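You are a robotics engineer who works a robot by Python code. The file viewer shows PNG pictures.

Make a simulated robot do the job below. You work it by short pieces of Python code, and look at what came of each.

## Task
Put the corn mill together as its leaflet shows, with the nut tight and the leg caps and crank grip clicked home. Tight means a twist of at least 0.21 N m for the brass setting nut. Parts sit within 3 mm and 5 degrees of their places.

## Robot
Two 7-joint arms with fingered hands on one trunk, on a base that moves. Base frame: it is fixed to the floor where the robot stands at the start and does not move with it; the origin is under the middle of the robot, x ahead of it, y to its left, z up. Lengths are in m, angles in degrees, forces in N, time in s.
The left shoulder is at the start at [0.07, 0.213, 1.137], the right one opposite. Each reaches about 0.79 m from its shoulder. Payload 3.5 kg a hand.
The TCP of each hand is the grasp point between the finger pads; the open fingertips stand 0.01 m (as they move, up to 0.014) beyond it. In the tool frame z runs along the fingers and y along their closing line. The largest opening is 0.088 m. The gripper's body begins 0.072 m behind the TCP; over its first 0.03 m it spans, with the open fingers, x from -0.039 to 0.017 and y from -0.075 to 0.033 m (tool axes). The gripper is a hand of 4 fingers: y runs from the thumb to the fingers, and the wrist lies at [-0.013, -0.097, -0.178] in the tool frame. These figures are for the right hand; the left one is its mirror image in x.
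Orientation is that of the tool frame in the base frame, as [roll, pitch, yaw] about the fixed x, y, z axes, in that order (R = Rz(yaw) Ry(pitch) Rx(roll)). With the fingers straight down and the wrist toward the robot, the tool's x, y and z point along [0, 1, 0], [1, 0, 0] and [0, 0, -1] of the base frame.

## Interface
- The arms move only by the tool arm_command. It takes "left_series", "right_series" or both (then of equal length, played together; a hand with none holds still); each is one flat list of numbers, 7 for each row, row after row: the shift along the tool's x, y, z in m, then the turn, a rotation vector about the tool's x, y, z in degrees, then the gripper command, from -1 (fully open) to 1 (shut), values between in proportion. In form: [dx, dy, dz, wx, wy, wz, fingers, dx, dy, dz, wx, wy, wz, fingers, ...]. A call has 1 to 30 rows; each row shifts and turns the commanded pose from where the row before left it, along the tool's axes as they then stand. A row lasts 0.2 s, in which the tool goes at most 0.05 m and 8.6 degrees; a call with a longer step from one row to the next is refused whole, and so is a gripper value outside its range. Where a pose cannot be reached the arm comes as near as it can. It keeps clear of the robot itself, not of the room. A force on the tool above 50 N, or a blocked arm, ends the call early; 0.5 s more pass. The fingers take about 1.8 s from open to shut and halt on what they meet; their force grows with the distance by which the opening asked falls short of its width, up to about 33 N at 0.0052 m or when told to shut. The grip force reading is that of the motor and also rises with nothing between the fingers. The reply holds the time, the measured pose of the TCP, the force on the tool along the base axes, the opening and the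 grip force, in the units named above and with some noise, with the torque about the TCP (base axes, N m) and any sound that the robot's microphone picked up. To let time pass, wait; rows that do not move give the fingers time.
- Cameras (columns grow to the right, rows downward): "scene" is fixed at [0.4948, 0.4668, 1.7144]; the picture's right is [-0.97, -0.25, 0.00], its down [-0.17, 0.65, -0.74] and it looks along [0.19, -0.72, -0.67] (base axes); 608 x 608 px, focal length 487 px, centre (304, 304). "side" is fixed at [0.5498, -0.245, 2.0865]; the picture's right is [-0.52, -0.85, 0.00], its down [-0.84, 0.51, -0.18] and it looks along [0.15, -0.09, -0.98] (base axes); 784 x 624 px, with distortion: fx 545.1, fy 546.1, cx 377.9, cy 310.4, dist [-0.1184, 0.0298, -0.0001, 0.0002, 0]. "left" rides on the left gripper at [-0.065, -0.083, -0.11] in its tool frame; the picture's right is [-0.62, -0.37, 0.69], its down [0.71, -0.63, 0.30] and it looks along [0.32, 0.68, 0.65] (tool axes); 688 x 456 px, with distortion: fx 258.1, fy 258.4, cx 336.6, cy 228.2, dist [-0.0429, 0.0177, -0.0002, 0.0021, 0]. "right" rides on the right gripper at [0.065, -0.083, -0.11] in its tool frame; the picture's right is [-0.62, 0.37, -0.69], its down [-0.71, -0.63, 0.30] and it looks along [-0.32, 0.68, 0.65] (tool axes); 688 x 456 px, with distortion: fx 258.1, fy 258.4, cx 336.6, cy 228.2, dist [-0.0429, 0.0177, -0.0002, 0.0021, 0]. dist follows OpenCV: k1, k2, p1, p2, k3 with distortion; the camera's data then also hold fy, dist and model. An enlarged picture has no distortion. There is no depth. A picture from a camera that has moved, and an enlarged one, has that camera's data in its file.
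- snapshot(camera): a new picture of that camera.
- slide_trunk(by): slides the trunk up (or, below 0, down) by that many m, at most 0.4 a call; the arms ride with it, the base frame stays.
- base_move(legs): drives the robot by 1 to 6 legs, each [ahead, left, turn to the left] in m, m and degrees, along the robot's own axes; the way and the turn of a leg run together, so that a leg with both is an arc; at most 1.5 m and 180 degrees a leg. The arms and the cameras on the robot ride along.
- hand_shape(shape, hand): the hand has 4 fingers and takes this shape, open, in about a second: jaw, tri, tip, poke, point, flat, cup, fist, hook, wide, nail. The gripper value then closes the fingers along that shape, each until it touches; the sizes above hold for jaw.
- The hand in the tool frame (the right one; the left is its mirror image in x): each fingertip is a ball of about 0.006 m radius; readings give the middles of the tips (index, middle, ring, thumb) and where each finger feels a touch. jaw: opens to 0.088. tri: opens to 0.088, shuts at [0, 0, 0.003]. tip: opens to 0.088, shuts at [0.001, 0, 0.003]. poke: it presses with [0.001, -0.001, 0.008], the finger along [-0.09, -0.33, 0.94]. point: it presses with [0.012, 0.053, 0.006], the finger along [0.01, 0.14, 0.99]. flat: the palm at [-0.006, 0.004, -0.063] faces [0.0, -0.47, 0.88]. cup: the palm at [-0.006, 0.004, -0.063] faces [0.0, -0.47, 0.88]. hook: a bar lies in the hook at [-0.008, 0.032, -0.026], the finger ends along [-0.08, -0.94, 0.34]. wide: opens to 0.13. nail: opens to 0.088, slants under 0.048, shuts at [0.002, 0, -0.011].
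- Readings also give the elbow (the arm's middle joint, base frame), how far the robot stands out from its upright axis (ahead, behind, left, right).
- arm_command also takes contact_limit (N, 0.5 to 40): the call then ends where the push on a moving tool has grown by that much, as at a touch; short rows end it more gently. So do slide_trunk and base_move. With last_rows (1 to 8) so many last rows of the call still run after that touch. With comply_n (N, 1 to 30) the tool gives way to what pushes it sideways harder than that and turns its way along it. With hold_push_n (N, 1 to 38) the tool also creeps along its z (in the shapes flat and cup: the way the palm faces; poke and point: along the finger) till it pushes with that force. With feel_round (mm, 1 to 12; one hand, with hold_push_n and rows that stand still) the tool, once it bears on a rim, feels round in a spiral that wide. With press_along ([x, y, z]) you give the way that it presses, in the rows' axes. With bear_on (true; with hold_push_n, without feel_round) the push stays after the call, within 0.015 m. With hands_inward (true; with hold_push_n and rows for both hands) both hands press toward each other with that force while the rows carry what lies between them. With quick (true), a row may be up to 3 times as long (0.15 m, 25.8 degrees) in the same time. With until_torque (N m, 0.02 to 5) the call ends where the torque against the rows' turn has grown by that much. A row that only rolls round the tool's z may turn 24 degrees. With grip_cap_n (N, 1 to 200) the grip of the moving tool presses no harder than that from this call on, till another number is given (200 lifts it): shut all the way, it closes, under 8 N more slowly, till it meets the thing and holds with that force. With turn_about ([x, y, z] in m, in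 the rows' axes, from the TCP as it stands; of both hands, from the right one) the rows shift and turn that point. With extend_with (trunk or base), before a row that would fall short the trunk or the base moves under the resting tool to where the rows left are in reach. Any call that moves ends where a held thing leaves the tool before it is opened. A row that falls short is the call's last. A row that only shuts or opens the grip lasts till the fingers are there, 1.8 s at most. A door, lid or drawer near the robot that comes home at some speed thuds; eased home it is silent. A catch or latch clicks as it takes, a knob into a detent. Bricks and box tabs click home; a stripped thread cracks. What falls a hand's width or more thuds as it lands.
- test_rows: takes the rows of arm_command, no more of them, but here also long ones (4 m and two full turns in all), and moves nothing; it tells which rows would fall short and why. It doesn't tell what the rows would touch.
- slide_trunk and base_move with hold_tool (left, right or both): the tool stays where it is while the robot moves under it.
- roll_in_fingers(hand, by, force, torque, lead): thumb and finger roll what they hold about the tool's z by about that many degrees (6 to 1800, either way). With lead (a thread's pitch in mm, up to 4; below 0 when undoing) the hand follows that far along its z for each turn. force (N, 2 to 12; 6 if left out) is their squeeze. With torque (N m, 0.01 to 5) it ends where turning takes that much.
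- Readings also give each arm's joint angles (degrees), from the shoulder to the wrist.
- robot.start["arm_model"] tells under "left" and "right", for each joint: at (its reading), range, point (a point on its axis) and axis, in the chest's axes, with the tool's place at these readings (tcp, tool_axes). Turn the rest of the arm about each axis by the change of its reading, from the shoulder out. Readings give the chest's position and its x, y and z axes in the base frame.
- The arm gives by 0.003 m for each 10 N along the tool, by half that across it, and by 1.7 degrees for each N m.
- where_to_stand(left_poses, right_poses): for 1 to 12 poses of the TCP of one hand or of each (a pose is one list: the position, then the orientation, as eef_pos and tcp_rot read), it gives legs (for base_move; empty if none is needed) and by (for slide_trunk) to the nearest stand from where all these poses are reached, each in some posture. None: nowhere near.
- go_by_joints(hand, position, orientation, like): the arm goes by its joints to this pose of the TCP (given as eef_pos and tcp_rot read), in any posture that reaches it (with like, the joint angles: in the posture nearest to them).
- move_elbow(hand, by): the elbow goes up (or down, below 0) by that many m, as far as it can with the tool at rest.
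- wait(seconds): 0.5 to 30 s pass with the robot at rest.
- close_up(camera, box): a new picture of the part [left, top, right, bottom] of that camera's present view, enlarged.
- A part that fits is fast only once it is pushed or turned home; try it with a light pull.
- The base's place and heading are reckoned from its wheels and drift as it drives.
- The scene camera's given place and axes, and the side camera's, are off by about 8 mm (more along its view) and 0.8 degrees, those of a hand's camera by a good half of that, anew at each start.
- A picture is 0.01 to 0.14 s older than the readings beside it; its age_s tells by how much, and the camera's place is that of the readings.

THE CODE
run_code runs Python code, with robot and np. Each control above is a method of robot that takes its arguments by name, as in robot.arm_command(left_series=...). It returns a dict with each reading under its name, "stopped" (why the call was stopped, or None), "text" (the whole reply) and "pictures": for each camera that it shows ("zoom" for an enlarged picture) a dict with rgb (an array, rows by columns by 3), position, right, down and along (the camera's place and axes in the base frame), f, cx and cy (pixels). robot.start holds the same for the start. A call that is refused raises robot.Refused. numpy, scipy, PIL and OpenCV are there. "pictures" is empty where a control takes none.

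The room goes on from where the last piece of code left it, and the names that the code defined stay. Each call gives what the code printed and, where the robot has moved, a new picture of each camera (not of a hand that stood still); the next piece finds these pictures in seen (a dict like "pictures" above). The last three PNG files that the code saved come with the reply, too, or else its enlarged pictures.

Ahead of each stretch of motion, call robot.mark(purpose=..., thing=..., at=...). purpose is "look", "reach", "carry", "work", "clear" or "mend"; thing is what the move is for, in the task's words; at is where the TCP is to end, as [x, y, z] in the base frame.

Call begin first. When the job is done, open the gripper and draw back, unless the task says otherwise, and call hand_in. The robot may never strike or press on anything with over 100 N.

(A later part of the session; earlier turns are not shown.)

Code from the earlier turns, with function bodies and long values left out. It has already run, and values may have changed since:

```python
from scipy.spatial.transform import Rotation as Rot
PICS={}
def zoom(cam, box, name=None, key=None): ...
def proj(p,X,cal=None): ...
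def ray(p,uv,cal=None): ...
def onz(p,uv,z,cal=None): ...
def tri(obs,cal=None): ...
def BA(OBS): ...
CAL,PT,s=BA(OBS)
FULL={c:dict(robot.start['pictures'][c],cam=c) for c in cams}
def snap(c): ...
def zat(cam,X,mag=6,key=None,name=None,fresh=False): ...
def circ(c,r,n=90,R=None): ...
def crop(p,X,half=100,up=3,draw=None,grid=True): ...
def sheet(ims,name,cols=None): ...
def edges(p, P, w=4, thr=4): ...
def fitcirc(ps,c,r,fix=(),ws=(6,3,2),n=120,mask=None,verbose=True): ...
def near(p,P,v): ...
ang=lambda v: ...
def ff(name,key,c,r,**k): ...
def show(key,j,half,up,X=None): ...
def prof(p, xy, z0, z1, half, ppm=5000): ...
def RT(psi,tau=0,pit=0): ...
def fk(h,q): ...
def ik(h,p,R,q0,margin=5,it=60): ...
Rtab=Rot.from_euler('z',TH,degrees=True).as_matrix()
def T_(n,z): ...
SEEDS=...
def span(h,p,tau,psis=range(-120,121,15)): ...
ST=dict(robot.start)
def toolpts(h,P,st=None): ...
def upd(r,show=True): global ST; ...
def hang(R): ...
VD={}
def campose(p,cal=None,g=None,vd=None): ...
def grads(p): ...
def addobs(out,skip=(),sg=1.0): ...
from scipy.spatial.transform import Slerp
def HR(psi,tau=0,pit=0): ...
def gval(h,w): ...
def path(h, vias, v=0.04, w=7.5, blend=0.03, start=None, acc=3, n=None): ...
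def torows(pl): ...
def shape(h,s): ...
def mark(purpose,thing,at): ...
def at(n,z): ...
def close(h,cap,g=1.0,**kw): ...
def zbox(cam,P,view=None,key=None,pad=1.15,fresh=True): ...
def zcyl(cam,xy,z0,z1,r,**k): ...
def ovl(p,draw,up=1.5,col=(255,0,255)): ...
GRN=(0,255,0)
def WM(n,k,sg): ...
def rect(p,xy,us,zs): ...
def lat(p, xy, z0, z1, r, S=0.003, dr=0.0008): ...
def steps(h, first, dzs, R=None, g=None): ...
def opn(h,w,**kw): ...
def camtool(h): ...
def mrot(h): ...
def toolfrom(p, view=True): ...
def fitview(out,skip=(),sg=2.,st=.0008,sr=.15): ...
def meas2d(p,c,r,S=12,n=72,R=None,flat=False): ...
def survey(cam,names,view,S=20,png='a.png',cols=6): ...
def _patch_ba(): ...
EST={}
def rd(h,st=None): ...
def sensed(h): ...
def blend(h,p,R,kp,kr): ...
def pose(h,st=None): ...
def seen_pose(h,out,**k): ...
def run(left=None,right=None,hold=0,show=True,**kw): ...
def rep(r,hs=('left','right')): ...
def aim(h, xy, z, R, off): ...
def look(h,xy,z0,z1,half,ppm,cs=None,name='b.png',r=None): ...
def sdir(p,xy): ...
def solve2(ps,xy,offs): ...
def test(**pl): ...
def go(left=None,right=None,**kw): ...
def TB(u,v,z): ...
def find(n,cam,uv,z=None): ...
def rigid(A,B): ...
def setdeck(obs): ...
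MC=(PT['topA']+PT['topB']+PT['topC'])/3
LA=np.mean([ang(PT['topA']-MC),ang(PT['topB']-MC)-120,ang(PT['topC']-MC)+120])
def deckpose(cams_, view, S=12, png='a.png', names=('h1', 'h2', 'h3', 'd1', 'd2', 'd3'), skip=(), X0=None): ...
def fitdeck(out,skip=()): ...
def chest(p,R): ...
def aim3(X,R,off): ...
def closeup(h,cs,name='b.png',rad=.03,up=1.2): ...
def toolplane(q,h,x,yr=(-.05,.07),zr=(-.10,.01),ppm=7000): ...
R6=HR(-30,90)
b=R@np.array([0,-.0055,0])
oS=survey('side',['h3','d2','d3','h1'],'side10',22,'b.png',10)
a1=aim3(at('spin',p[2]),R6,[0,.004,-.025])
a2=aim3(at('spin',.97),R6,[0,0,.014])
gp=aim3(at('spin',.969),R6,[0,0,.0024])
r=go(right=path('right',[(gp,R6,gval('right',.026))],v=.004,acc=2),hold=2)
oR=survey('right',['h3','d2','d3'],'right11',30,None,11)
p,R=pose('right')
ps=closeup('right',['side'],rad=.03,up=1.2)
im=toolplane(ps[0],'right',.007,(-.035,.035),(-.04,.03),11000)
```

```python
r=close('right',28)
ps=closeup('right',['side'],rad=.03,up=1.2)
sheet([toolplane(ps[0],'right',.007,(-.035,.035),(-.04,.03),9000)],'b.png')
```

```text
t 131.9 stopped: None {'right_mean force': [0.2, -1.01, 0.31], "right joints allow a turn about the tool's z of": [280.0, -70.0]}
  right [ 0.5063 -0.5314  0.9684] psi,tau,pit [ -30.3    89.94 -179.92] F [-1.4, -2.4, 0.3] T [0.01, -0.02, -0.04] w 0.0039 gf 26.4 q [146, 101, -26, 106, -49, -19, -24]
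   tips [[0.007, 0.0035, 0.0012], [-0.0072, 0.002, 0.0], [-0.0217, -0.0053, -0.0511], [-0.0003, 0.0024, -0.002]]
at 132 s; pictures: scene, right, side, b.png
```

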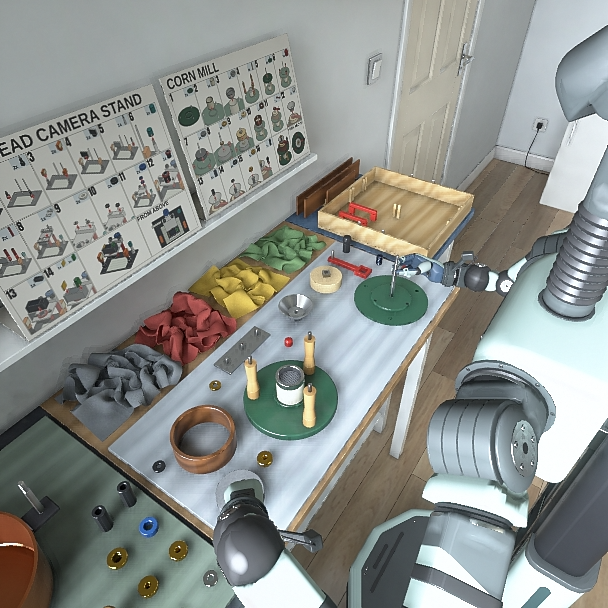

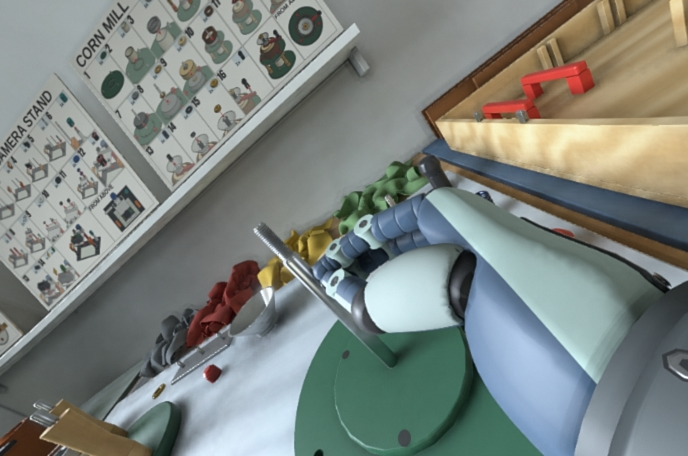

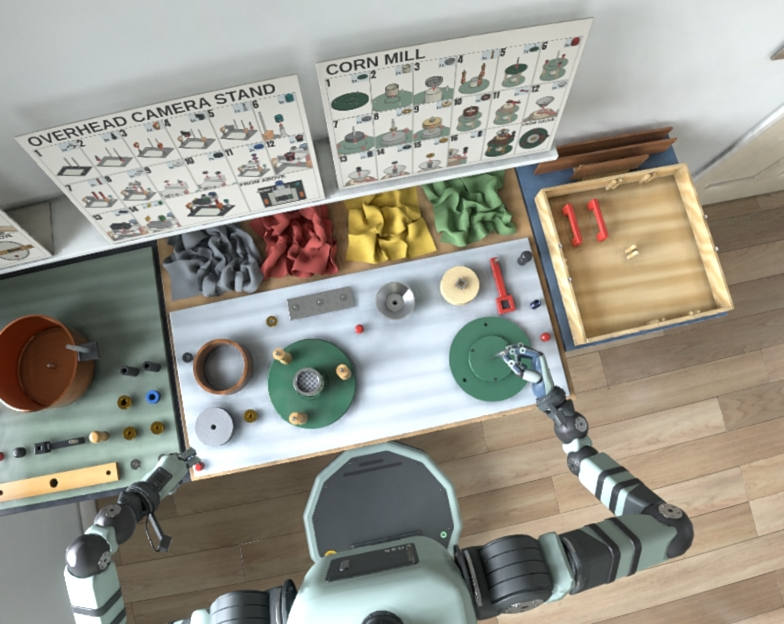

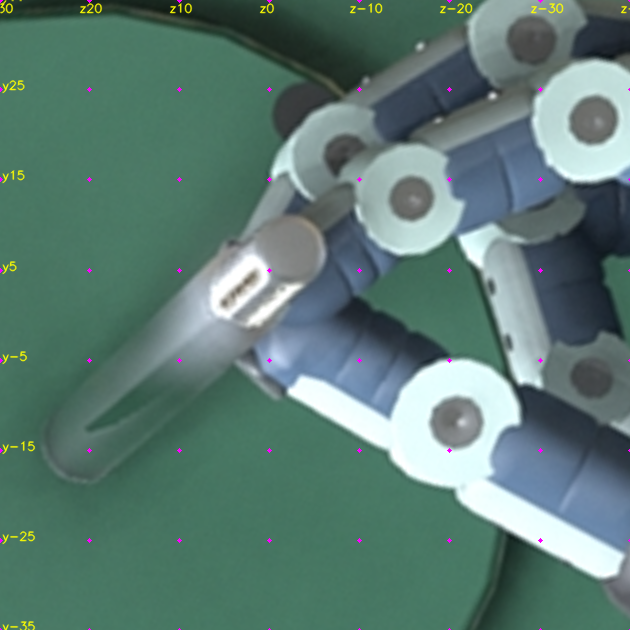

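```python
oS=survey('side',['h3','d2','d3','h1','topA','topC','cap2','cap3'],'side11',16,'b.png',10)
for n,(k,uv) in oS.items(): print(n,onz(PICS[k],uv,PT[n][2])-PT[n])
setdeck({n:onz(PICS[oS[n][0]],oS[n][1],PT[n][2]) for n in('h3','d2','d3','h1')})
DT=Rtab.T@PT['spin']; print(DT)
for n in('cap3','spring','grip','cap2','runnerT','hopperI'): v=Rtab.T@PT[n]-DT; print(n,np.linalg.norm(v[:2]).round(3),ang(v).round(0))
TIPC=np.array([0,.026,.0036])
def rimpose(c,phi,al,r=.102,dz=0):
    R=HR(phi,0,al); d=Rtab@np.array([np.cos(np.radians(phi)),np.sin(np.radians(phi)),0])
    return np.array(c)+d*r+[0,0,dz]-R@TIPC,R
def carrysim(phi0,rot,al,q0=None):
    out=[]
    for h,off in(('left',0),('right',-180)):
        best=None
        for seed in SEEDS[h]+[ST[h+'_joint angles']]:
            q=np.array(seed,float); oks=[]; qs=[]
            for c,ph in [(at('spin',.878),0),(at('spin',1.02),0)]+[(at(PT['spin']*(1-a)+MC*a,1.02),rot*a) for a in(.25,.5,.75,1)]+[(at(MC,.995),rot)]:
                q,ok=ik(h,*chest(*rimpose(c,phi0+off+ph,al)),q,margin=2); oks.append(int(ok)); qs.append(q.round().astype(int).tolist())
            if best is None or sum(oks)>sum(best[0]): best=(oks,qs[0],qs[-1])
        out.append(best)
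    return out
for phi0,rot in((125,-82),(110,-82),(70,38),(60,38)):
    for al in(35,45): print(phi0,rot,al,carrysim(phi0,rot,al))
```

```text
h3 [0.0027 0.0024 0.    ]
d2 [0.0026 0.0026 0.    ]
d3 [ 0.0025  0.0026 -0.    ]
h1 [0.0025 0.0025 0.    ]
topA [ 0.0061 -0.0011 -0.    ]
topC [-0.0002  0.0001  0.    ]
cap2 [0.0003 0.0001 0.    ]
cap3 [-0.0002 -0.0003 -0.    ]
deck [ 0.5152 -0.5253  1.0175] h1 at -24.05 [[-0.0, 0.2], [-0.0, -0.1], [0.0, -0.0], [0.1, -0.0]]
[ 0.6621 -0.3209  1.0175]
cap3 0.134 -81.0
spring 0.163 -52.0
grip 0.241 -31.0
cap2 0.305 65.0
runnerT 0.18 11.0
hopperI 0.251 48.0
125 -82 35 [([0, 0, 1, 1, 1, 1, 1], [72, -21, 97, 66, 82, 20, 117], [117, 19, 55, 82, 69, -27, 14]), ([1, 1, 1, 1, 1, 1, 1], [117, 16, -27, 84, -18, -30, 39], [148, -15, 37, 113, 11, -34, 170])]
125 -82 45 [([0, 0, 1, 1, 1, 1, 1], [67, -21, 101, 69, 82, 30, 115], [109, 20, 64, 68, 79, -32, -1]), ([1, 1, 1, 1, 1, 1, 1], [113, 23, -22, 72, -22, -45, 39], [149, -10, 39, 122, 11, -19, 170])]
110 -82 35 [([0, 0, 1, 1, 1, 1, 1], [74, -21, 96, 63, 82, 18, 99], [116, 13, 52, 75, 66, -31, -1]), ([1, 1, 1, 1, 1, 1, 1], [120, 18, -27, 90, -16, -27, 49], [119, 0, 74, 108, 66, -25, 170])]
110 -82 45 [([0, 0, 1, 1, 1, 1, 1], [70, -21, 102, 63, 82, 27, 96], [109, 8, 55, 54, 78, -41, -19]), ([1, 1, 1, 1, 1, 0, 0], [117, 26, -24, 80, -20, -40, 48], [105, 5, 89, 114, 82, -7, 170])]
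70 38 35 [([0, 0, 0, 1, 1, 1, 1], [76, -21, 96, 48, 80, 17, 46], [116, 37, 71, 117, 80, -17, 96]), ([1, 1, 1, 1, 1, 1, 1], [127, 20, -29, 108, -10, -17, 80], [140, -21, 13, 94, -7, -42, 100])]
70 38 45 [([0, 0, 1, 1, 1, 1, 1], [87, -21, 75, 53, 63, -10, 58], [108, 48, 81, 121, 80, -12, 92]), ([1, 1, 1, 1, 1, 1, 1], [130, 30, -30, 104, -15, -22, 74], [138, -15, 10, 95, -16, -40, 99])]
60 38 35 [([0, 0, 0, 1, 1, 1, 1], [83, -21, 82, 51, 70, 3, 43], [116, 36, 69, 112, 80, -17, 82]), ([1, 1, 1, 1, 1, 1, 1], [129, 20, -29, 112, -9, -14, 89], [143, -21, 14, 99, -7, -40, 110])]
60 38 45 [([0, 0, 1, 1, 1, 1, 1], [88, -21, 70, 52, 59, -15, 50], [111, 46, 75, 114, 77, -15, 77]), ([1, 1, 1, 1, 1, 1, 1], [132, 30, -31, 110, -14, -17, 82], [141, -15, 10, 102, -16, -35, 109])]
at 132 s; pictures: b.png
```

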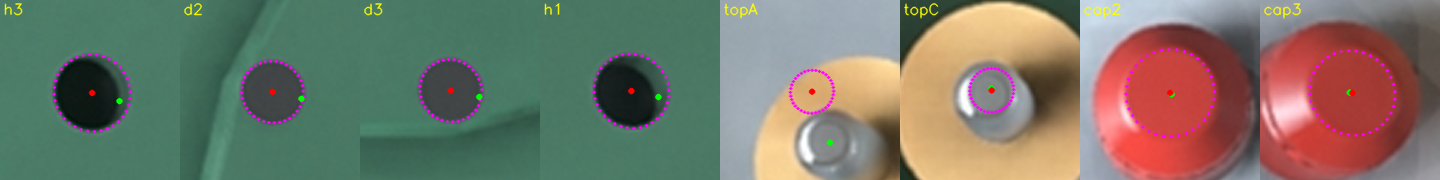

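```python
def carrysim(c0,phi0,rot,al):
    out=[]
    for h,off in(('left',0),('right',-180)):
        best=None
        for seed in SEEDS[h][:2]:
            q=np.array(seed,float); oks=[]; qs=[]
            for c,ph in [(at(c0,.878),0),(at(c0,1.025),0)]+[(at(c0*(1-a)+MC*a,1.025),rot*a) for a in(.33,.66,1)]+[(at(MC,.995),rot)]:
                q,ok=ik(h,*chest(*rimpose(c,phi0+off+ph,al)),q,margin=6); oks.append(int(ok)); qs.append(q.round().astype(int).tolist())
            if best is None or sum(oks)>sum(best[0]): best=(oks,qs[0],qs[-1])
        out.append(best)
    return out
for phi0 in(75,82,90):
  for dist in(.08,.11):
    c0=PT['spin']+TB(np.cos(np.radians(phi0)),np.sin(np.radians(phi0)),0)*dist
    for al in(35,45): print(phi0,dist,al,carrysim(c0,phi0,38.3,al))
```

```text
75 0.08 35 [([0, 0, 1, 1, 1, 1], [85, -17, 84, 54, 78, 3, 56], [119, 36, 66, 119, 76, -18, 104]), ([1, 1, 1, 1, 1, 1], [126, 11, -21, 110, -9, -16, 86], [138, -17, 18, 91, 3, -44, 89])]
75 0.08 45 [([0, 0, 1, 1, 1, 1], [86, -17, 80, 50, 72, -8, 55], [113, 47, 76, 124, 75, -12, 101]), ([1, 1, 1, 1, 1, 1], [127, 20, -22, 108, -14, -19, 80], [136, -15, 9, 91, -16, -43, 94])]
75 0.11 35 [([0, 0, 1, 1, 1, 1], [87, -17, 79, 52, 78, -2, 55], [119, 36, 66, 119, 76, -18, 104]), ([1, 1, 1, 1, 1, 1], [126, 7, -18, 111, -8, -15, 91], [138, -17, 18, 91, 3, -44, 89])]
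75 0.11 45 [([1, 1, 1, 1, 1, 1], [98, -17, 56, 60, 53, -27, 70], [116, 47, 71, 125, 72, -13, 102]), ([1, 1, 1, 1, 1, 1], [127, 17, -19, 110, -14, -17, 84], [136, -15, 9, 91, -16, -43, 94])]
82 0.08 35 [([0, 0, 1, 1, 1, 1], [86, -17, 82, 59, 78, 1, 69], [119, 35, 68, 122, 76, -18, 115]), ([1, 1, 1, 1, 1, 1], [126, 10, -22, 109, -10, -16, 80], [135, -17, 19, 87, 5, -45, 81])]
82 0.08 45 [([1, 1, 1, 1, 1, 1], [90, -17, 73, 59, 68, -12, 71], [112, 47, 77, 128, 76, -11, 113]), ([1, 1, 1, 1, 1, 1], [126, 20, -23, 106, -15, -21, 74], [133, -15, 9, 85, -17, -47, 89])]
82 0.11 35 [([0, 0, 1, 1, 1, 1], [89, -17, 77, 59, 78, -5, 69], [119, 35, 68, 122, 76, -18, 115]), ([1, 1, 1, 1, 1, 1], [126, 6, -19, 111, -10, -15, 84], [135, -17, 19, 87, 5, -45, 81])]
82 0.11 45 [([1, 1, 1, 1, 1, 1], [102, -14, 55, 73, 48, -23, 86], [123, 44, 62, 129, 65, -13, 114]), ([1, 1, 1, 1, 1, 1], [126, 16, -20, 108, -15, -19, 77], [133, -15, 8, 85, -17, -47, 89])]
90 0.08 35 [([0, 0, 1, 1, 1, 1], [87, -17, 80, 65, 78, -1, 83], [118, 35, 70, 124, 76, -18, 126]), ([1, 1, 1, 1, 1, 1], [125, 9, -23, 108, -12, -16, 72], [133, -17, 19, 83, 8, -47, 71])]
90 0.08 45 [([1, 1, 1, 1, 1, 1], [100, -17, 61, 75, 53, -17, 97], [117, 44, 72, 132, 72, -10, 126]), ([1, 1, 1, 1, 1, 1], [125, 19, -23, 104, -17, -23, 67], [130, -16, 8, 78, -18, -51, 83])]
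90 0.11 35 [([0, 0, 1, 1, 1, 1], [90, -17, 76, 66, 78, -6, 84], [118, 35, 70, 124, 76, -18, 126]), ([1, 1, 1, 1, 1, 1], [126, 6, -20, 111, -11, -15, 76], [133, -17, 19, 83, 8, -47, 71])]
90 0.11 45 [([1, 1, 1, 1, 1, 1], [103, -12, 58, 83, 48, -16, 99], [123, 43, 64, 132, 66, -11, 127]), ([1, 1, 1, 1, 1, 1], [126, 15, -21, 107, -16, -20, 70], [130, -16, 8, 78, -19, -51, 83])]
at 132 s; pictures: none, as the robot has not moved
```

```python
X=TB(.648,-.4925,.93)
qa=zat('scene',X,6,fresh=True); qb=zat('side',X,6,fresh=True)
qc=zbox('right',np.vstack([circ(at(PT['spin']+TB(0,.096,0),.876),.015,8)]))
sheet([crop(qa,X,100,3,[X]),crop(qb,X,100,3,[X])],'a.png')
c=PT['spin']; q=zcyl('left',c,.865,.89,.1)
sheet([ovl(zcyl('scene',c,.865,.89,.1),[circ(at(c,.8808),.0964,120),(circ(at(c,.8728),.0964,120),GRN)],1.8)],'b.png')
```

```text
at 132 s; pictures: a.png, b.png
```

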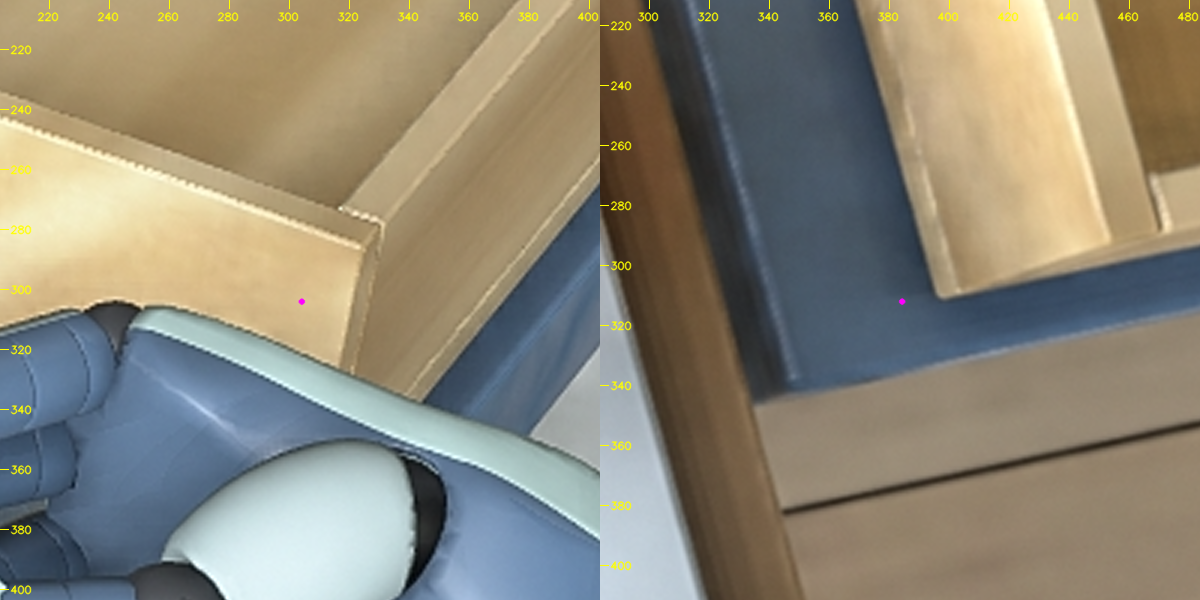

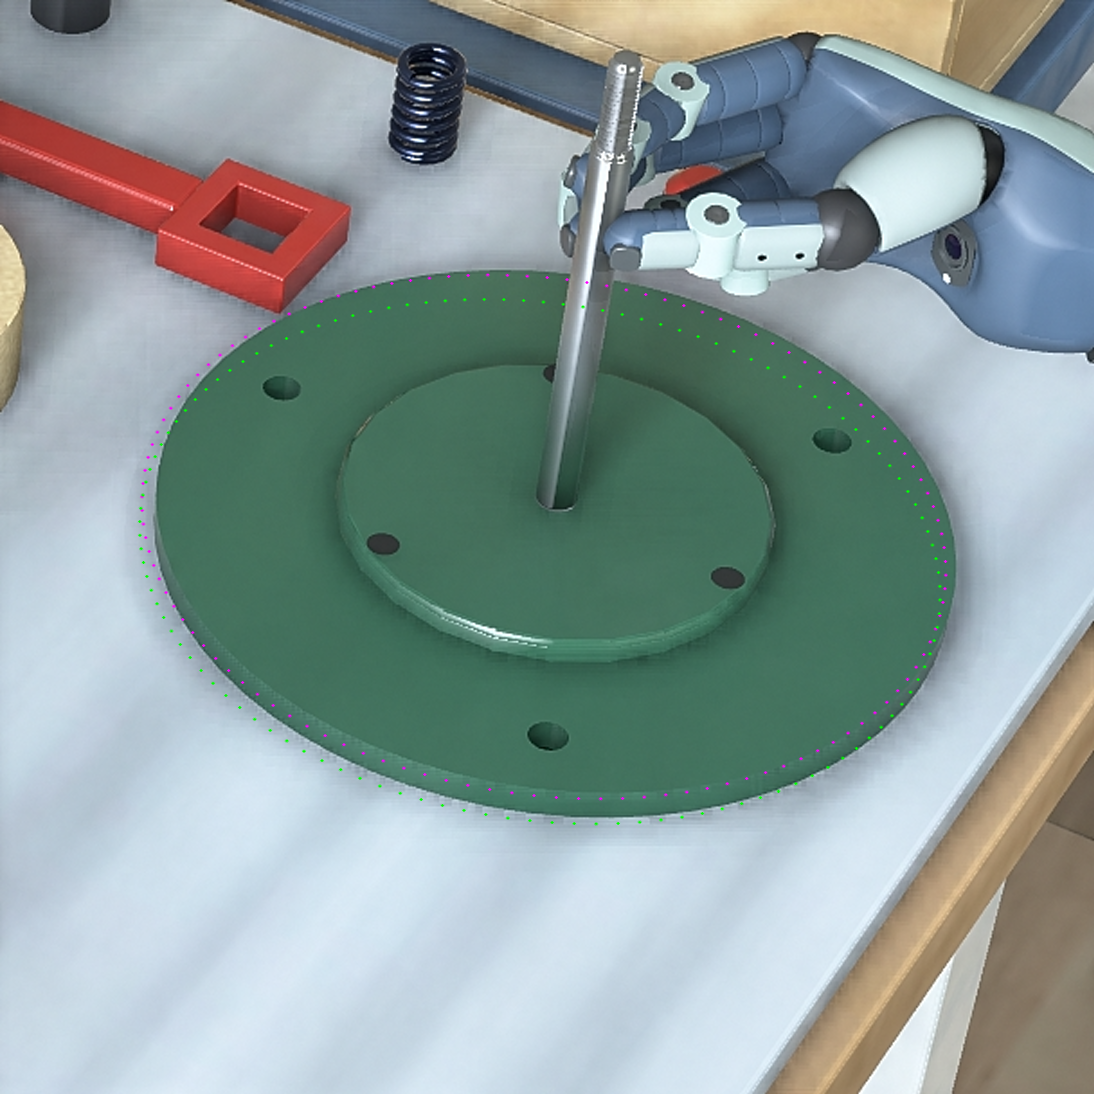

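```python
print('drawer corner',Rtab.T@tri([(qa,(324.5,286)),(qb,(454,293))]))
p,R=pose('right')
mark('mend','deck with spindle',p+R@np.array([0,0,-.03]))
pl=path('right',[(p+R@np.array([0,0,-.03])+[0,0,.005],HR(-36,80),gval('right',.04))],v=.012,acc=2)
r=go(right=pl,hold=1); print(r['right_fingertips'])
oS=survey('side',['h3','d2','d3','h1','d1'],'side12',16,'b.png',10)
for n,(k,uv) in oS.items(): print(n,onz(PICS[k],uv,PT[n][2])-PT[n])
```

```text
drawer corner [ 0.6499 -0.524   0.9209]
t 133.4 stopped: None {"right joints allow a turn about the tool's z of": [170.0, -90.0]}
  right [ 0.4864 -0.5486  0.9745] psi,tau,pit [-36.42  80.2    0.2 ] F [0.7, -0.2, -0.3] T [-0.01, -0.02, -0.01] w 0.0371 gf 0.1 q [135, 82, -32, 112, -67, -4, -23]
   sensed-cmd mm [-1.4 -0.4  0.6] deg [ 0.3   0.01 -0.35] est [ 0.4877 -0.5484  0.974 ]
[[0.0068, 0.0249, 0.0025], [-0.0066, 0.025, 0.0026], [-0.0204, -0.006, -0.0459], [0.0, -0.0263, 0.0021]]
h3 [0.0016 0.0013 0.    ]
d2 [0.0014 0.0012 0.    ]
d3 [ 0.0014  0.0015 -0.    ]
h1 [0.0011 0.001  0.    ]
d1 [0.0011 0.0014 0.    ]
at 133 s; pictures: scene, right, side, b.png
```

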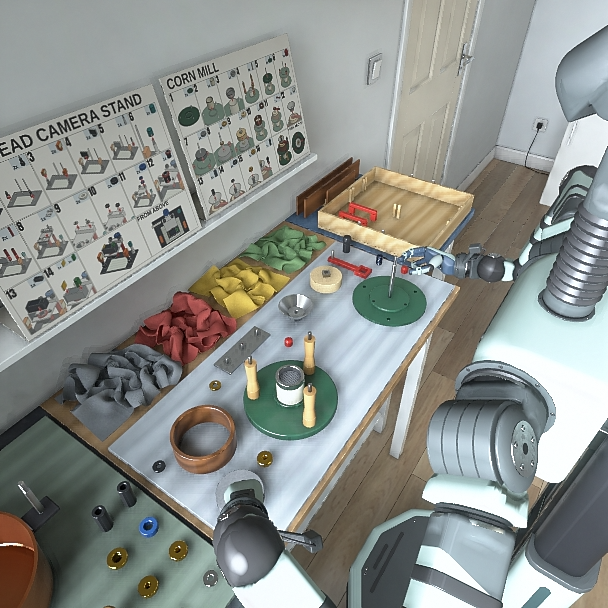

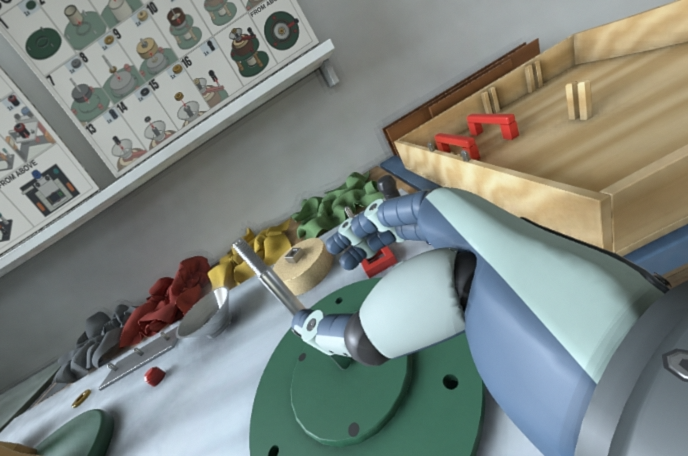

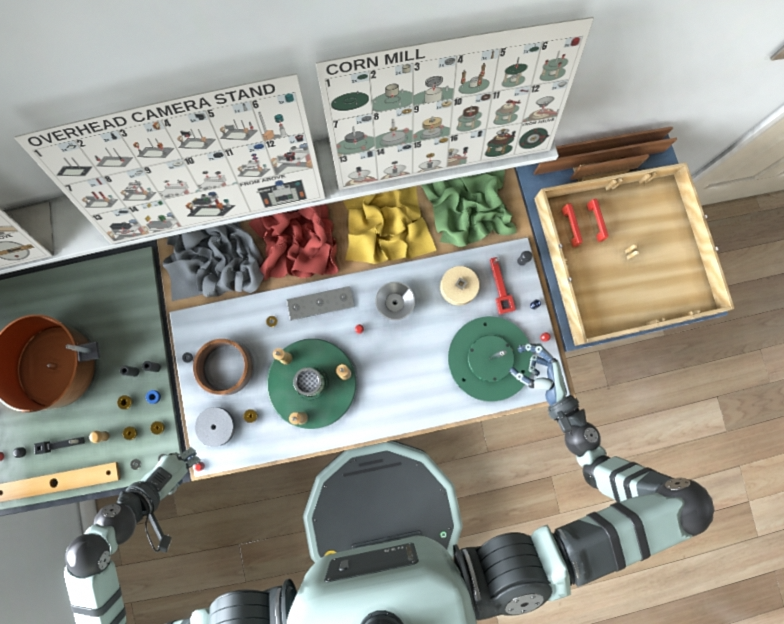

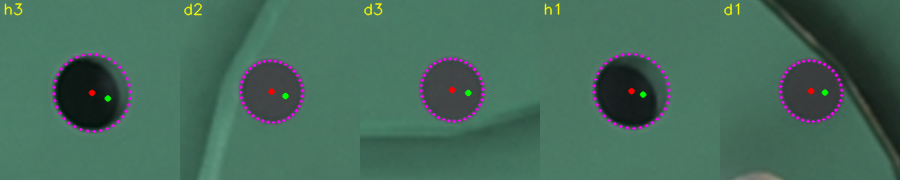

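```python
setdeck({n:onz(PICS[oS[n][0]],oS[n][1],PT[n][2]) for n in oS})
print({k:np.round(PT[k],4).tolist() for k in ['h1','h2','h3','d1','d2','d3','spin']})
```

```text
deck [ 0.5164 -0.524   1.0175] h1 at -24.29 [[-0.0, 0.1], [0.0, -0.0], [-0.0, 0.0], [0.0, 0.0], [-0.0, -0.1]]
{'h1': [0.5877, -0.5562, 0.8808], 'h2': [0.453, -0.5696, 0.8808], 'h3': [0.5086, -0.4462, 0.8808], 'd1': [0.5212, -0.5708, 0.8872], 'd2': [0.5547, -0.4966, 0.8872], 'd3': [0.4736, -0.5047, 0.8872], 'spin': [0.5164, -0.524, 1.0175]}
at 133 s; pictures: none, as the robot has not moved
```

```python
from PIL import Image
snap('scene'); snap('side')
a=Image.fromarray(FULL['scene']['rgb']); b=Image.fromarray(FULL['side']['rgb'])
a.resize((1216,1216),Image.LANCZOS).save('a.png'); b.resize((1568,1248),Image.LANCZOS).save('b.png')
```

```text
at 133 s; pictures: a.png, b.png
```

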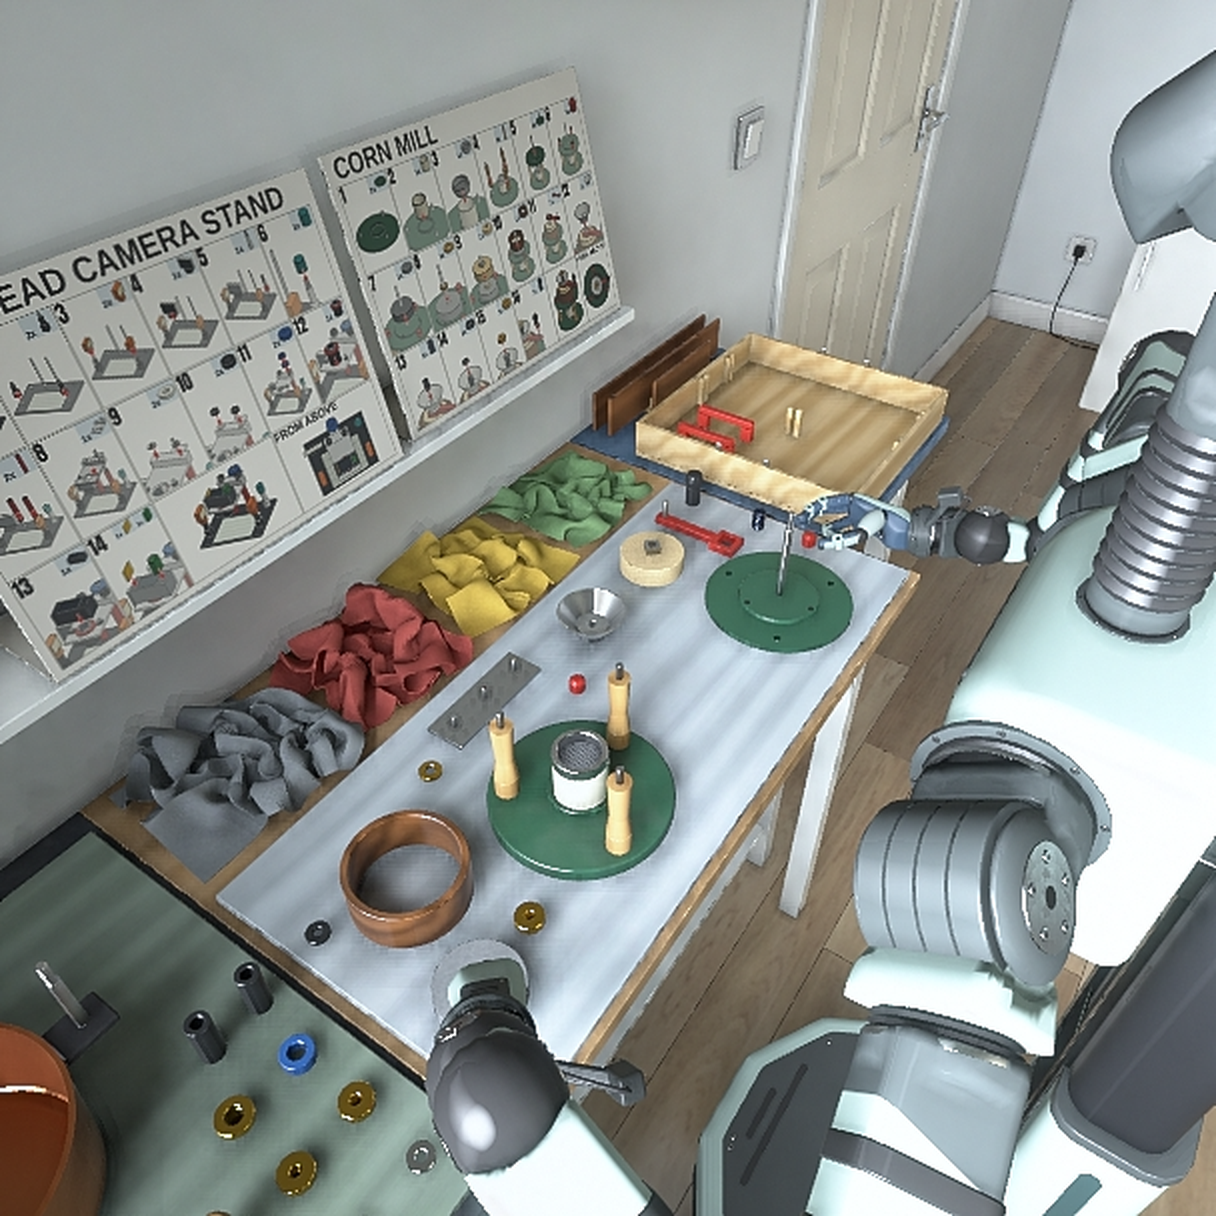

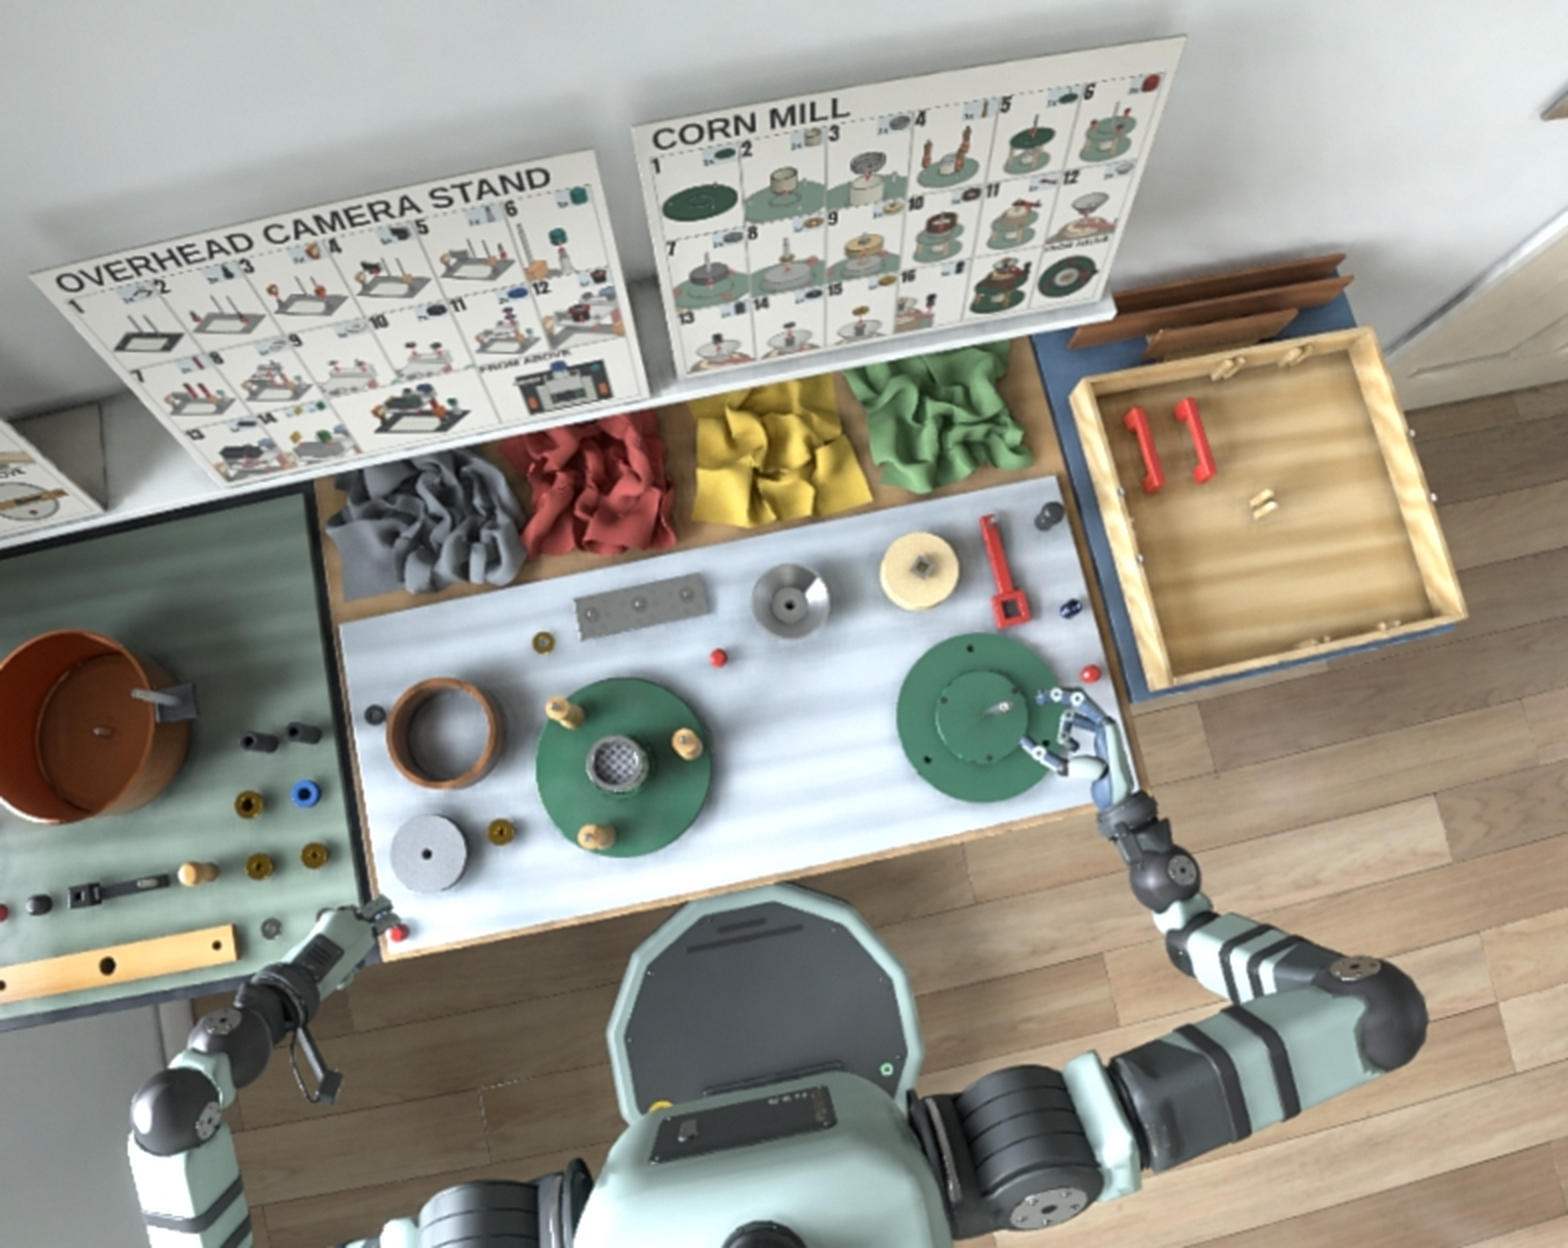

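```python
C0=PT['spin'].copy(); C0[2]=0
def tdir(a): return Rtab@np.array([np.cos(np.radians(a)),np.sin(np.radians(a)),0])
print(MC, LA)
for phi in (72,76,80,85):
  for d in (.06,.08,.10,.12):
    for al in (35,45):
        c=C0+d*tdir(phi)
        o=carrysim(c,phi,38.5,al)
        tipL=c+.11*tdir(phi)
        print(phi,d,al,'L',o[0],'R',o[1][0],o[1][2],'legC',np.linalg.norm((PT['topC']-tipL)[:2]).round(3),'hop',(np.linalg.norm((PT['hopperI']-c)[:2])-.14).round(3))
```

```text
[ 0.6801 -0.1534  1.0077] 14.25667867556597
72 0.06 35 L ([0, 0, 1, 1, 1, 1], [82, -17, 89, 53, 78, 9, 51], [119, 36, 66, 118, 76, -18, 101]) R [1, 1, 1, 1, 1, 1] [139, -17, 18, 93, 2, -43, 92] legC 0.165 hop 0.057
72 0.06 45 L ([0, 0, 1, 1, 1, 1], [85, -17, 81, 51, 70, -6, 52], [113, 47, 75, 123, 75, -13, 97]) R [1, 1, 1, 1, 1, 1] [137, -15, 10, 93, -16, -41, 97] legC 0.165 hop 0.057
72 0.08 35 L ([0, 0, 1, 1, 1, 1], [84, -17, 86, 52, 78, 5, 51], [119, 36, 66, 118, 76, -18, 101]) R [1, 1, 1, 1, 1, 1] [139, -17, 18, 93, 2, -43, 92] legC 0.147 hop 0.04
72 0.08 45 L ([0, 0, 1, 1, 1, 1], [87, -17, 78, 49, 70, -10, 51], [113, 47, 75, 123, 75, -13, 97]) R [1, 1, 1, 1, 1, 1] [137, -15, 10, 93, -16, -41, 97] legC 0.147 hop 0.04
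72 0.1 35 L ([0, 0, 1, 1, 1, 1], [86, -17, 82, 50, 78, 1, 50], [119, 36, 66, 118, 76, -18, 101]) R [1, 1, 1, 1, 1, 1] [139, -17, 18, 93, 2, -43, 92] legC 0.13 hop 0.024
72 0.1 45 L ([0, 0, 1, 1, 1, 1], [89, -17, 73, 48, 69, -15, 51], [113, 47, 75, 123, 75, -13, 97]) R [1, 1, 1, 1, 1, 1] [137, -14, 10, 93, -16, -41, 97] legC 0.13 hop 0.024
72 0.12 35 L ([0, 0, 1, 1, 1, 1], [87, -17, 79, 49, 78, -3, 49], [119, 36, 66, 118, 76, -18, 101]) R [1, 1, 1, 1, 1, 1] [139, -17, 18, 93, 2, -43, 92] legC 0.113 hop 0.009
72 0.12 45 L ([1, 1, 1, 1, 1, 1], [95, -17, 60, 52, 60, -27, 58], [113, 47, 75, 123, 75, -13, 97]) R [1, 1, 1, 1, 1, 1] [137, -14, 10, 93, -16, -41, 97] legC 0.113 hop 0.009
76 0.06 35 L ([0, 0, 1, 1, 1, 1], [83, -17, 87, 56, 78, 7, 58], [119, 36, 67, 120, 76, -18, 107]) R [1, 1, 1, 1, 1, 1] [137, -17, 18, 91, 3, -44, 88] legC 0.161 hop 0.059
76 0.06 45 L ([0, 0, 1, 1, 1, 1], [85, -17, 83, 53, 72, -3, 57], [112, 47, 76, 125, 76, -12, 104]) R [1, 1, 1, 1, 1, 1] [135, -15, 9, 90, -17, -43, 93] legC 0.161 hop 0.059
76 0.08 35 L ([0, 0, 1, 1, 1, 1], [85, -17, 84, 55, 78, 3, 58], [119, 36, 67, 120, 76, -18, 107]) R [1, 1, 1, 1, 1, 1] [137, -17, 18, 91, 3, -44, 88] legC 0.142 hop 0.043
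76 0.08 45 L ([0, 0, 1, 1, 1, 1], [86, -17, 80, 51, 73, -7, 56], [112, 47, 76, 125, 76, -12, 104]) R [1, 1, 1, 1, 1, 1] [135, -15, 9, 90, -16, -43, 93] legC 0.142 hop 0.043
76 0.1 35 L ([0, 0, 1, 1, 1, 1], [87, -17, 80, 54, 78, -1, 58], [119, 36, 67, 120, 76, -18, 107]) R [1, 1, 1, 1, 1, 1] [137, -17, 18, 91, 3, -44, 88] legC 0.123 hop 0.029
76 0.1 45 L ([1, 1, 1, 1, 1, 1], [94, -17, 64, 57, 61, -22, 65], [112, 47, 76, 125, 76, -12, 104]) R [1, 1, 1, 1, 1, 1] [135, -15, 9, 90, -16, -43, 93] legC 0.123 hop 0.029
76 0.12 35 L ([0, 0, 1, 1, 1, 1], [88, -17, 77, 53, 78, -5, 57], [119, 36, 67, 120, 76, -18, 107]) R [1, 1, 1, 1, 1, 1] [137, -17, 18, 91, 3, -44, 88] legC 0.105 hop 0.015
76 0.12 45 L ([1, 1, 1, 1, 1, 1], [101, -15, 52, 66, 47, -28, 76], [124, 44, 61, 126, 65, -14, 105]) R [1, 1, 1, 1, 1, 1] [135, -15, 9, 90, -16, -43, 93] legC 0.105 hop 0.015
80 0.06 35 L ([0, 0, 1, 1, 1, 1], [84, -17, 86, 58, 78, 5, 65], [119, 35, 68, 122, 76, -18, 112]) R [1, 1, 1, 1, 1, 1] [136, -17, 18, 89, 4, -45, 83] legC 0.159 hop 0.062
80 0.06 45 L ([0, 0, 1, 1, 1, 1], [84, -17, 84, 55, 74, -1, 62], [112, 47, 77, 128, 76, -11, 110]) R [1, 1, 1, 1, 1, 1] [134, -15, 9, 87, -17, -46, 90] legC 0.159 hop 0.062
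80 0.08 35 L ([0, 0, 1, 1, 1, 1], [86, -17, 82, 58, 78, 1, 65], [119, 35, 68, 122, 76, -18, 112]) R [1, 1, 1, 1, 1, 1] [136, -17, 18, 89, 4, -45, 83] legC 0.139 hop 0.047
80 0.08 45 L ([0, 1, 1, 1, 1, 1], [85, -17, 82, 53, 75, -4, 61], [112, 47, 77, 128, 76, -11, 110]) R [1, 1, 1, 1, 1, 1] [134, -15, 9, 87, -17, -46, 90] legC 0.139 hop 0.047
80 0.1 35 L ([0, 0, 1, 1, 1, 1], [88, -17, 79, 57, 78, -3, 65], [119, 35, 68, 122, 76, -18, 112]) R [1, 1, 1, 1, 1, 1] [136, -17, 18, 89, 4, -45, 83] legC 0.119 hop 0.034
80 0.1 45 L ([1, 1, 1, 1, 1, 1], [101, -17, 54, 68, 48, -25, 83], [123, 45, 63, 128, 66, -13, 111]) R [1, 1, 1, 1, 1, 1] [134, -15, 9, 87, -17, -46, 90] legC 0.119 hop 0.034
80 0.12 35 L ([0, 0, 1, 1, 1, 1], [90, -17, 76, 57, 78, -6, 65], [119, 35, 68, 122, 76, -18, 112]) R [1, 1, 1, 1, 1, 1] [136, -17, 18, 89, 4, -45, 83] legC 0.1 hop 0.022
80 0.12 45 L ([1, 1, 1, 1, 1, 1], [102, -13, 54, 72, 47, -24, 82], [124, 44, 61, 128, 65, -13, 111]) R [1, 1, 1, 1, 1, 1] [134, -15, 9, 87, -17, -46, 90] legC 0.1 hop 0.022
85 0.06 35 L ([0, 0, 1, 1, 1, 1], [84, -17, 84, 61, 78, 4, 73], [119, 35, 69, 123, 76, -18, 120]) R [1, 1, 1, 1, 1, 1] [135, -17, 19, 86, 5, -46, 77] legC 0.158 hop 0.065
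85 0.06 45 L ([0, 0, 1, 1, 1, 1], [83, -17, 86, 58, 76, 2, 70], [112, 46, 77, 130, 76, -10, 118]) R [1, 1, 1, 1, 1, 1] [132, -15, 8, 83, -18, -48, 86] legC 0.158 hop 0.065
85 0.08 35 L ([0, 0, 1, 1, 1, 1], [87, -17, 81, 61, 78, 0, 74], [119, 35, 69, 123, 76, -18, 120]) R [1, 1, 1, 1, 1, 1] [135, -17, 19, 86, 5, -46, 77] legC 0.138 hop 0.052
85 0.08 45 L ([1, 1, 1, 1, 1, 1], [97, -17, 64, 68, 57, -18, 85], [112, 46, 77, 130, 76, -10, 118]) R [1, 1, 1, 1, 1, 1] [132, -15, 8, 83, -18, -48, 86] legC 0.138 hop 0.052
85 0.1 35 L ([0, 0, 1, 1, 1, 1], [89, -17, 78, 62, 78, -4, 75], [119, 35, 69, 123, 76, -18, 120]) R [1, 1, 1, 1, 1, 1] [135, -17, 19, 86, 5, -46, 77] legC 0.118 hop 0.041
85 0.1 45 L ([1, 1, 1, 1, 1, 1], [102, -15, 57, 75, 48, -21, 91], [123, 44, 64, 131, 66, -12, 119]) R [1, 1, 1, 1, 1, 1] [132, -16, 8, 83, -18, -48, 86] legC 0.118 hop 0.041
85 0.12 35 L ([0, 0, 1, 1, 1, 1], [91, -17, 75, 62, 78, -7, 75], [119, 35, 69, 123, 76, -18, 120]) R [1, 1, 1, 1, 1, 1] [135, -17, 19, 86, 5, -46, 77] legC 0.098 hop 0.031
85 0.12 45 L ([1, 1, 1, 1, 1, 1], [103, -11, 56, 79, 48, -19, 91], [124, 43, 62, 131, 65, -12, 120]) R [1, 1, 1, 1, 1, 1] [132, -16, 8, 83, -18, -48, 87] legC 0.098 hop 0.031
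at 133 s; pictures: none, as the robot has not moved
```

```python
def handpts(h,w=.04):
    # rough spheres of the hand in the tool frame (x for the right hand)
    a=w/2+.006; S=[]
    for x in(.007,-.007): S+=[(x,a,.003,.007),(x,a+.008,-.018,.009),(x*1.3,a*.5+.024,-.042,.011),(x*1.6,.02,-.075,.013)]
    S+=[(0,-a,.003,.007),(0,-a-.006,-.02,.009),(0,-a*.5-.026,-.05,.012),(-.021,-.006,-.046,.008),(-.028,.02,-.045,.011),(-.028,.02,-.075,.013)]
    S+=[(-.011,0,-.092,.03),(-.011,-.04,-.1,.033),(-.012,-.07,-.14,.033),(-.013,-.097,-.178,.042),(.065,-.083,-.11,.02),(.04,-.085,-.13,.012)]
    S=np.array(S)
    if h=='left': S[:,0]*=-1
    return S
OBS={}
def setobs():
    OBS.clear()
    for n in('topA','topB','topC'): OBS[n]=(PT[n][:2],.014,1.008)
    OBS['cup']=(MC[:2],.032,.945); OBS['base']=(MC[:2],.1,.885)
    OBS['spin']=(PT['spin'][:2],.005,1.018); OBS['hoop']=(PT['hoopO'][:2],.061,.923); OBS['stone']=(PT['stoneT'][:2],.043,.894)
    for n in('cap1','cap2','cap3'): OBS[n]=(PT[n][:2],.01,.892)
    OBS['hopper']=(PT['hopperI'][:2],.044,.909); OBS['runner']=(PT['runnerT'][:2],.043,.912); OBS['spring']=(PT['spring'][:2],.009,.9); OBS['grip']=(PT['grip'][:2],.014,.925)
    for k,u in enumerate(np.arange(.66,.96,.02)): OBS['drawer%d'%k]=(TB(u,-.534,0)[:2],.012,.921)
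def clearance(h,pl,w=.04,lim=.04,skip=()):
    S=handpts(h,w); out={}
    poses=[(pl[1][0],pl[1][1],0)]+list(pl[0])
    for i,(p,R,g) in enumerate(poses):
        X=p+S[:,:3]@R.T
        for n,(xy,r,zt) in OBS.items():
            if n in skip: continue
            dr=np.maximum(np.linalg.norm(X[:,:2]-xy,axis=1)-r,0); dz=np.maximum(X[:,2]-zt,0); d=np.hypot(dr,dz)-S[:,3]; k=n.rstrip('0123456789') if n.startswith('drawer') else n
            if d.min()<out.get(k,(lim,))[0]: out[k]=(round(float(d.min()),3),i,int(d.argmin()))
    return out
setobs()
PHI=84; DP=.10; C1=C0+DP*tdir(PHI)
pL,RL=rimpose(at(C1,.878),PHI,45,r=.104); pR,RR=rimpose(at(C0,.878),PHI-180,45,r=.112)
print(pL,pR,Rtab.T@pL,Rtab.T@pR)
p0,R0=pose('left')
viaL=[(TB(.64,.31,1.05),HR(-25)),(TB(.66,.10,1.09),HR(40,0,20)),(at(pL-.02*tdir(PHI),1.07),HR(PHI-5,0,40)),(pL+[0,0,.015],RL)]
plL=path('left',viaL,blend=.05); print(len(plL[0]),clearance('left',plL),test(left=plL))
p0,R0=pose('right')
plR=path('right',[(at(pR,.96),Slerp([0,1],Rot.from_matrix([R0,RR]))(.8).as_matrix()),(pR+[0,0,.015],RR)],blend=.04); print(len(plR[0]),clearance('right',plR),test(right=plR))
q=np.array(ST['left_joint angles'])
for p,R,g in plL[0]:
    q,ok=ik('left',*chest(p,R),q)
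    x,Rx,P,A=fk('left',q); C=np.array(ST['chest axes']); c=np.array(ST['chest position'])
    print(ok,q.round().astype(int),'elbow',(Rtab.T@(C.T@P[3]+c)).round(3),'wrist',(Rtab.T@(C.T@P[5]+c)).round(3))
```

```text
[ 0.598  -0.3545  0.8989] [ 0.4747 -0.6106  0.8989] [ 0.6825 -0.1321  0.8989] [ 0.6528 -0.4149  0.8989]
25 {'topC': (0.031, 25, 14)} True
14 {'spin': (0.029, 0, 8), 'cap3': (0.011, 14, 1), 'drawer': (0.038, 14, 3)} True
True [ 144  114   52  130   78   -6 -109] elbow [0.271 0.505 1.127] wrist [0.507 0.434 1.152]
True [147 110  51 132  76  -4 -99] elbow [0.287 0.512 1.143] wrist [0.518 0.418 1.169]
True [150 101  48 133  72  -2 -85] elbow [0.313 0.52  1.177] wrist [0.534 0.395 1.194]
True [151  90  45 135  67   1 -69] elbow [0.342 0.522 1.225] wrist [0.549 0.364 1.217]
True [150  80  44 137  64   4 -54] elbow [0.368 0.514 1.27 ] wrist [0.557 0.335 1.231]
True [149  70  45 137  62   5 -38] elbow [0.394 0.497 1.31 ] wrist [0.564 0.307 1.24 ]
True [147  60  46 138  62   5 -23] elbow [0.421 0.472 1.346] wrist [0.57  0.277 1.248]
True [145  51  49 137  63   3  -8] elbow [0.445 0.442 1.374] wrist [0.576 0.246 1.255]
True [144  43  51 135  64  -1   4] elbow [0.465 0.41  1.396] wrist [0.584 0.217 1.262]
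True [143  35  53 132  65  -5  15] elbow [0.481 0.378 1.411] wrist [0.592 0.188 1.268]
True [142  29  56 128  66 -10  24] elbow [0.494 0.347 1.421] wrist [0.601 0.16  1.275]
True [140  23  58 123  67 -15  32] elbow [0.504 0.319 1.426] wrist [0.611 0.133 1.281]
True [139  18  59 118  69 -21  38] elbow [0.513 0.292 1.428] wrist [0.622 0.106 1.285]
True [137  13  61 112  70 -25  44] elbow [0.522 0.266 1.426] wrist [0.632 0.079 1.288]
True [135   8  63 106  70 -29  50] elbow [0.532 0.239 1.419] wrist [0.641 0.047 1.287]
True [132   3  65  99  70 -32  56] elbow [0.54  0.213 1.409] wrist [0.65  0.016 1.285]
True [130  -2  66  92  70 -34  62] elbow [0.546 0.187 1.398] wrist [ 0.657 -0.014  1.282]
True [127  -7  68  84  70 -37  67] elbow [0.549 0.16  1.385] wrist [ 0.664 -0.044  1.278]
True [125 -13  68  76  70 -39  71] elbow [0.549 0.133 1.371] wrist [ 0.67  -0.073  1.274]
True [121 -17  69  69  69 -39  77] elbow [0.552 0.114 1.352] wrist [ 0.674 -0.095  1.261]
True [116 -17  68  69  66 -34  80] elbow [0.563 0.111 1.329] wrist [ 0.676 -0.1    1.225]
True [110 -15  68  72  63 -28  83] elbow [0.576 0.121 1.306] wrist [ 0.676 -0.091  1.186]
True [105 -14  66  73  60 -23  84] elbow [0.586 0.129 1.282] wrist [ 0.676 -0.083  1.147]
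True [102 -13  64  74  58 -20  85] elbow [0.59  0.133 1.265] wrist [ 0.676 -0.077  1.121]
True [100 -13  64  74  57 -18  85] elbow [0.592 0.135 1.257] wrist [ 0.676 -0.074  1.108]
at 133 s; pictures: scene, side
```

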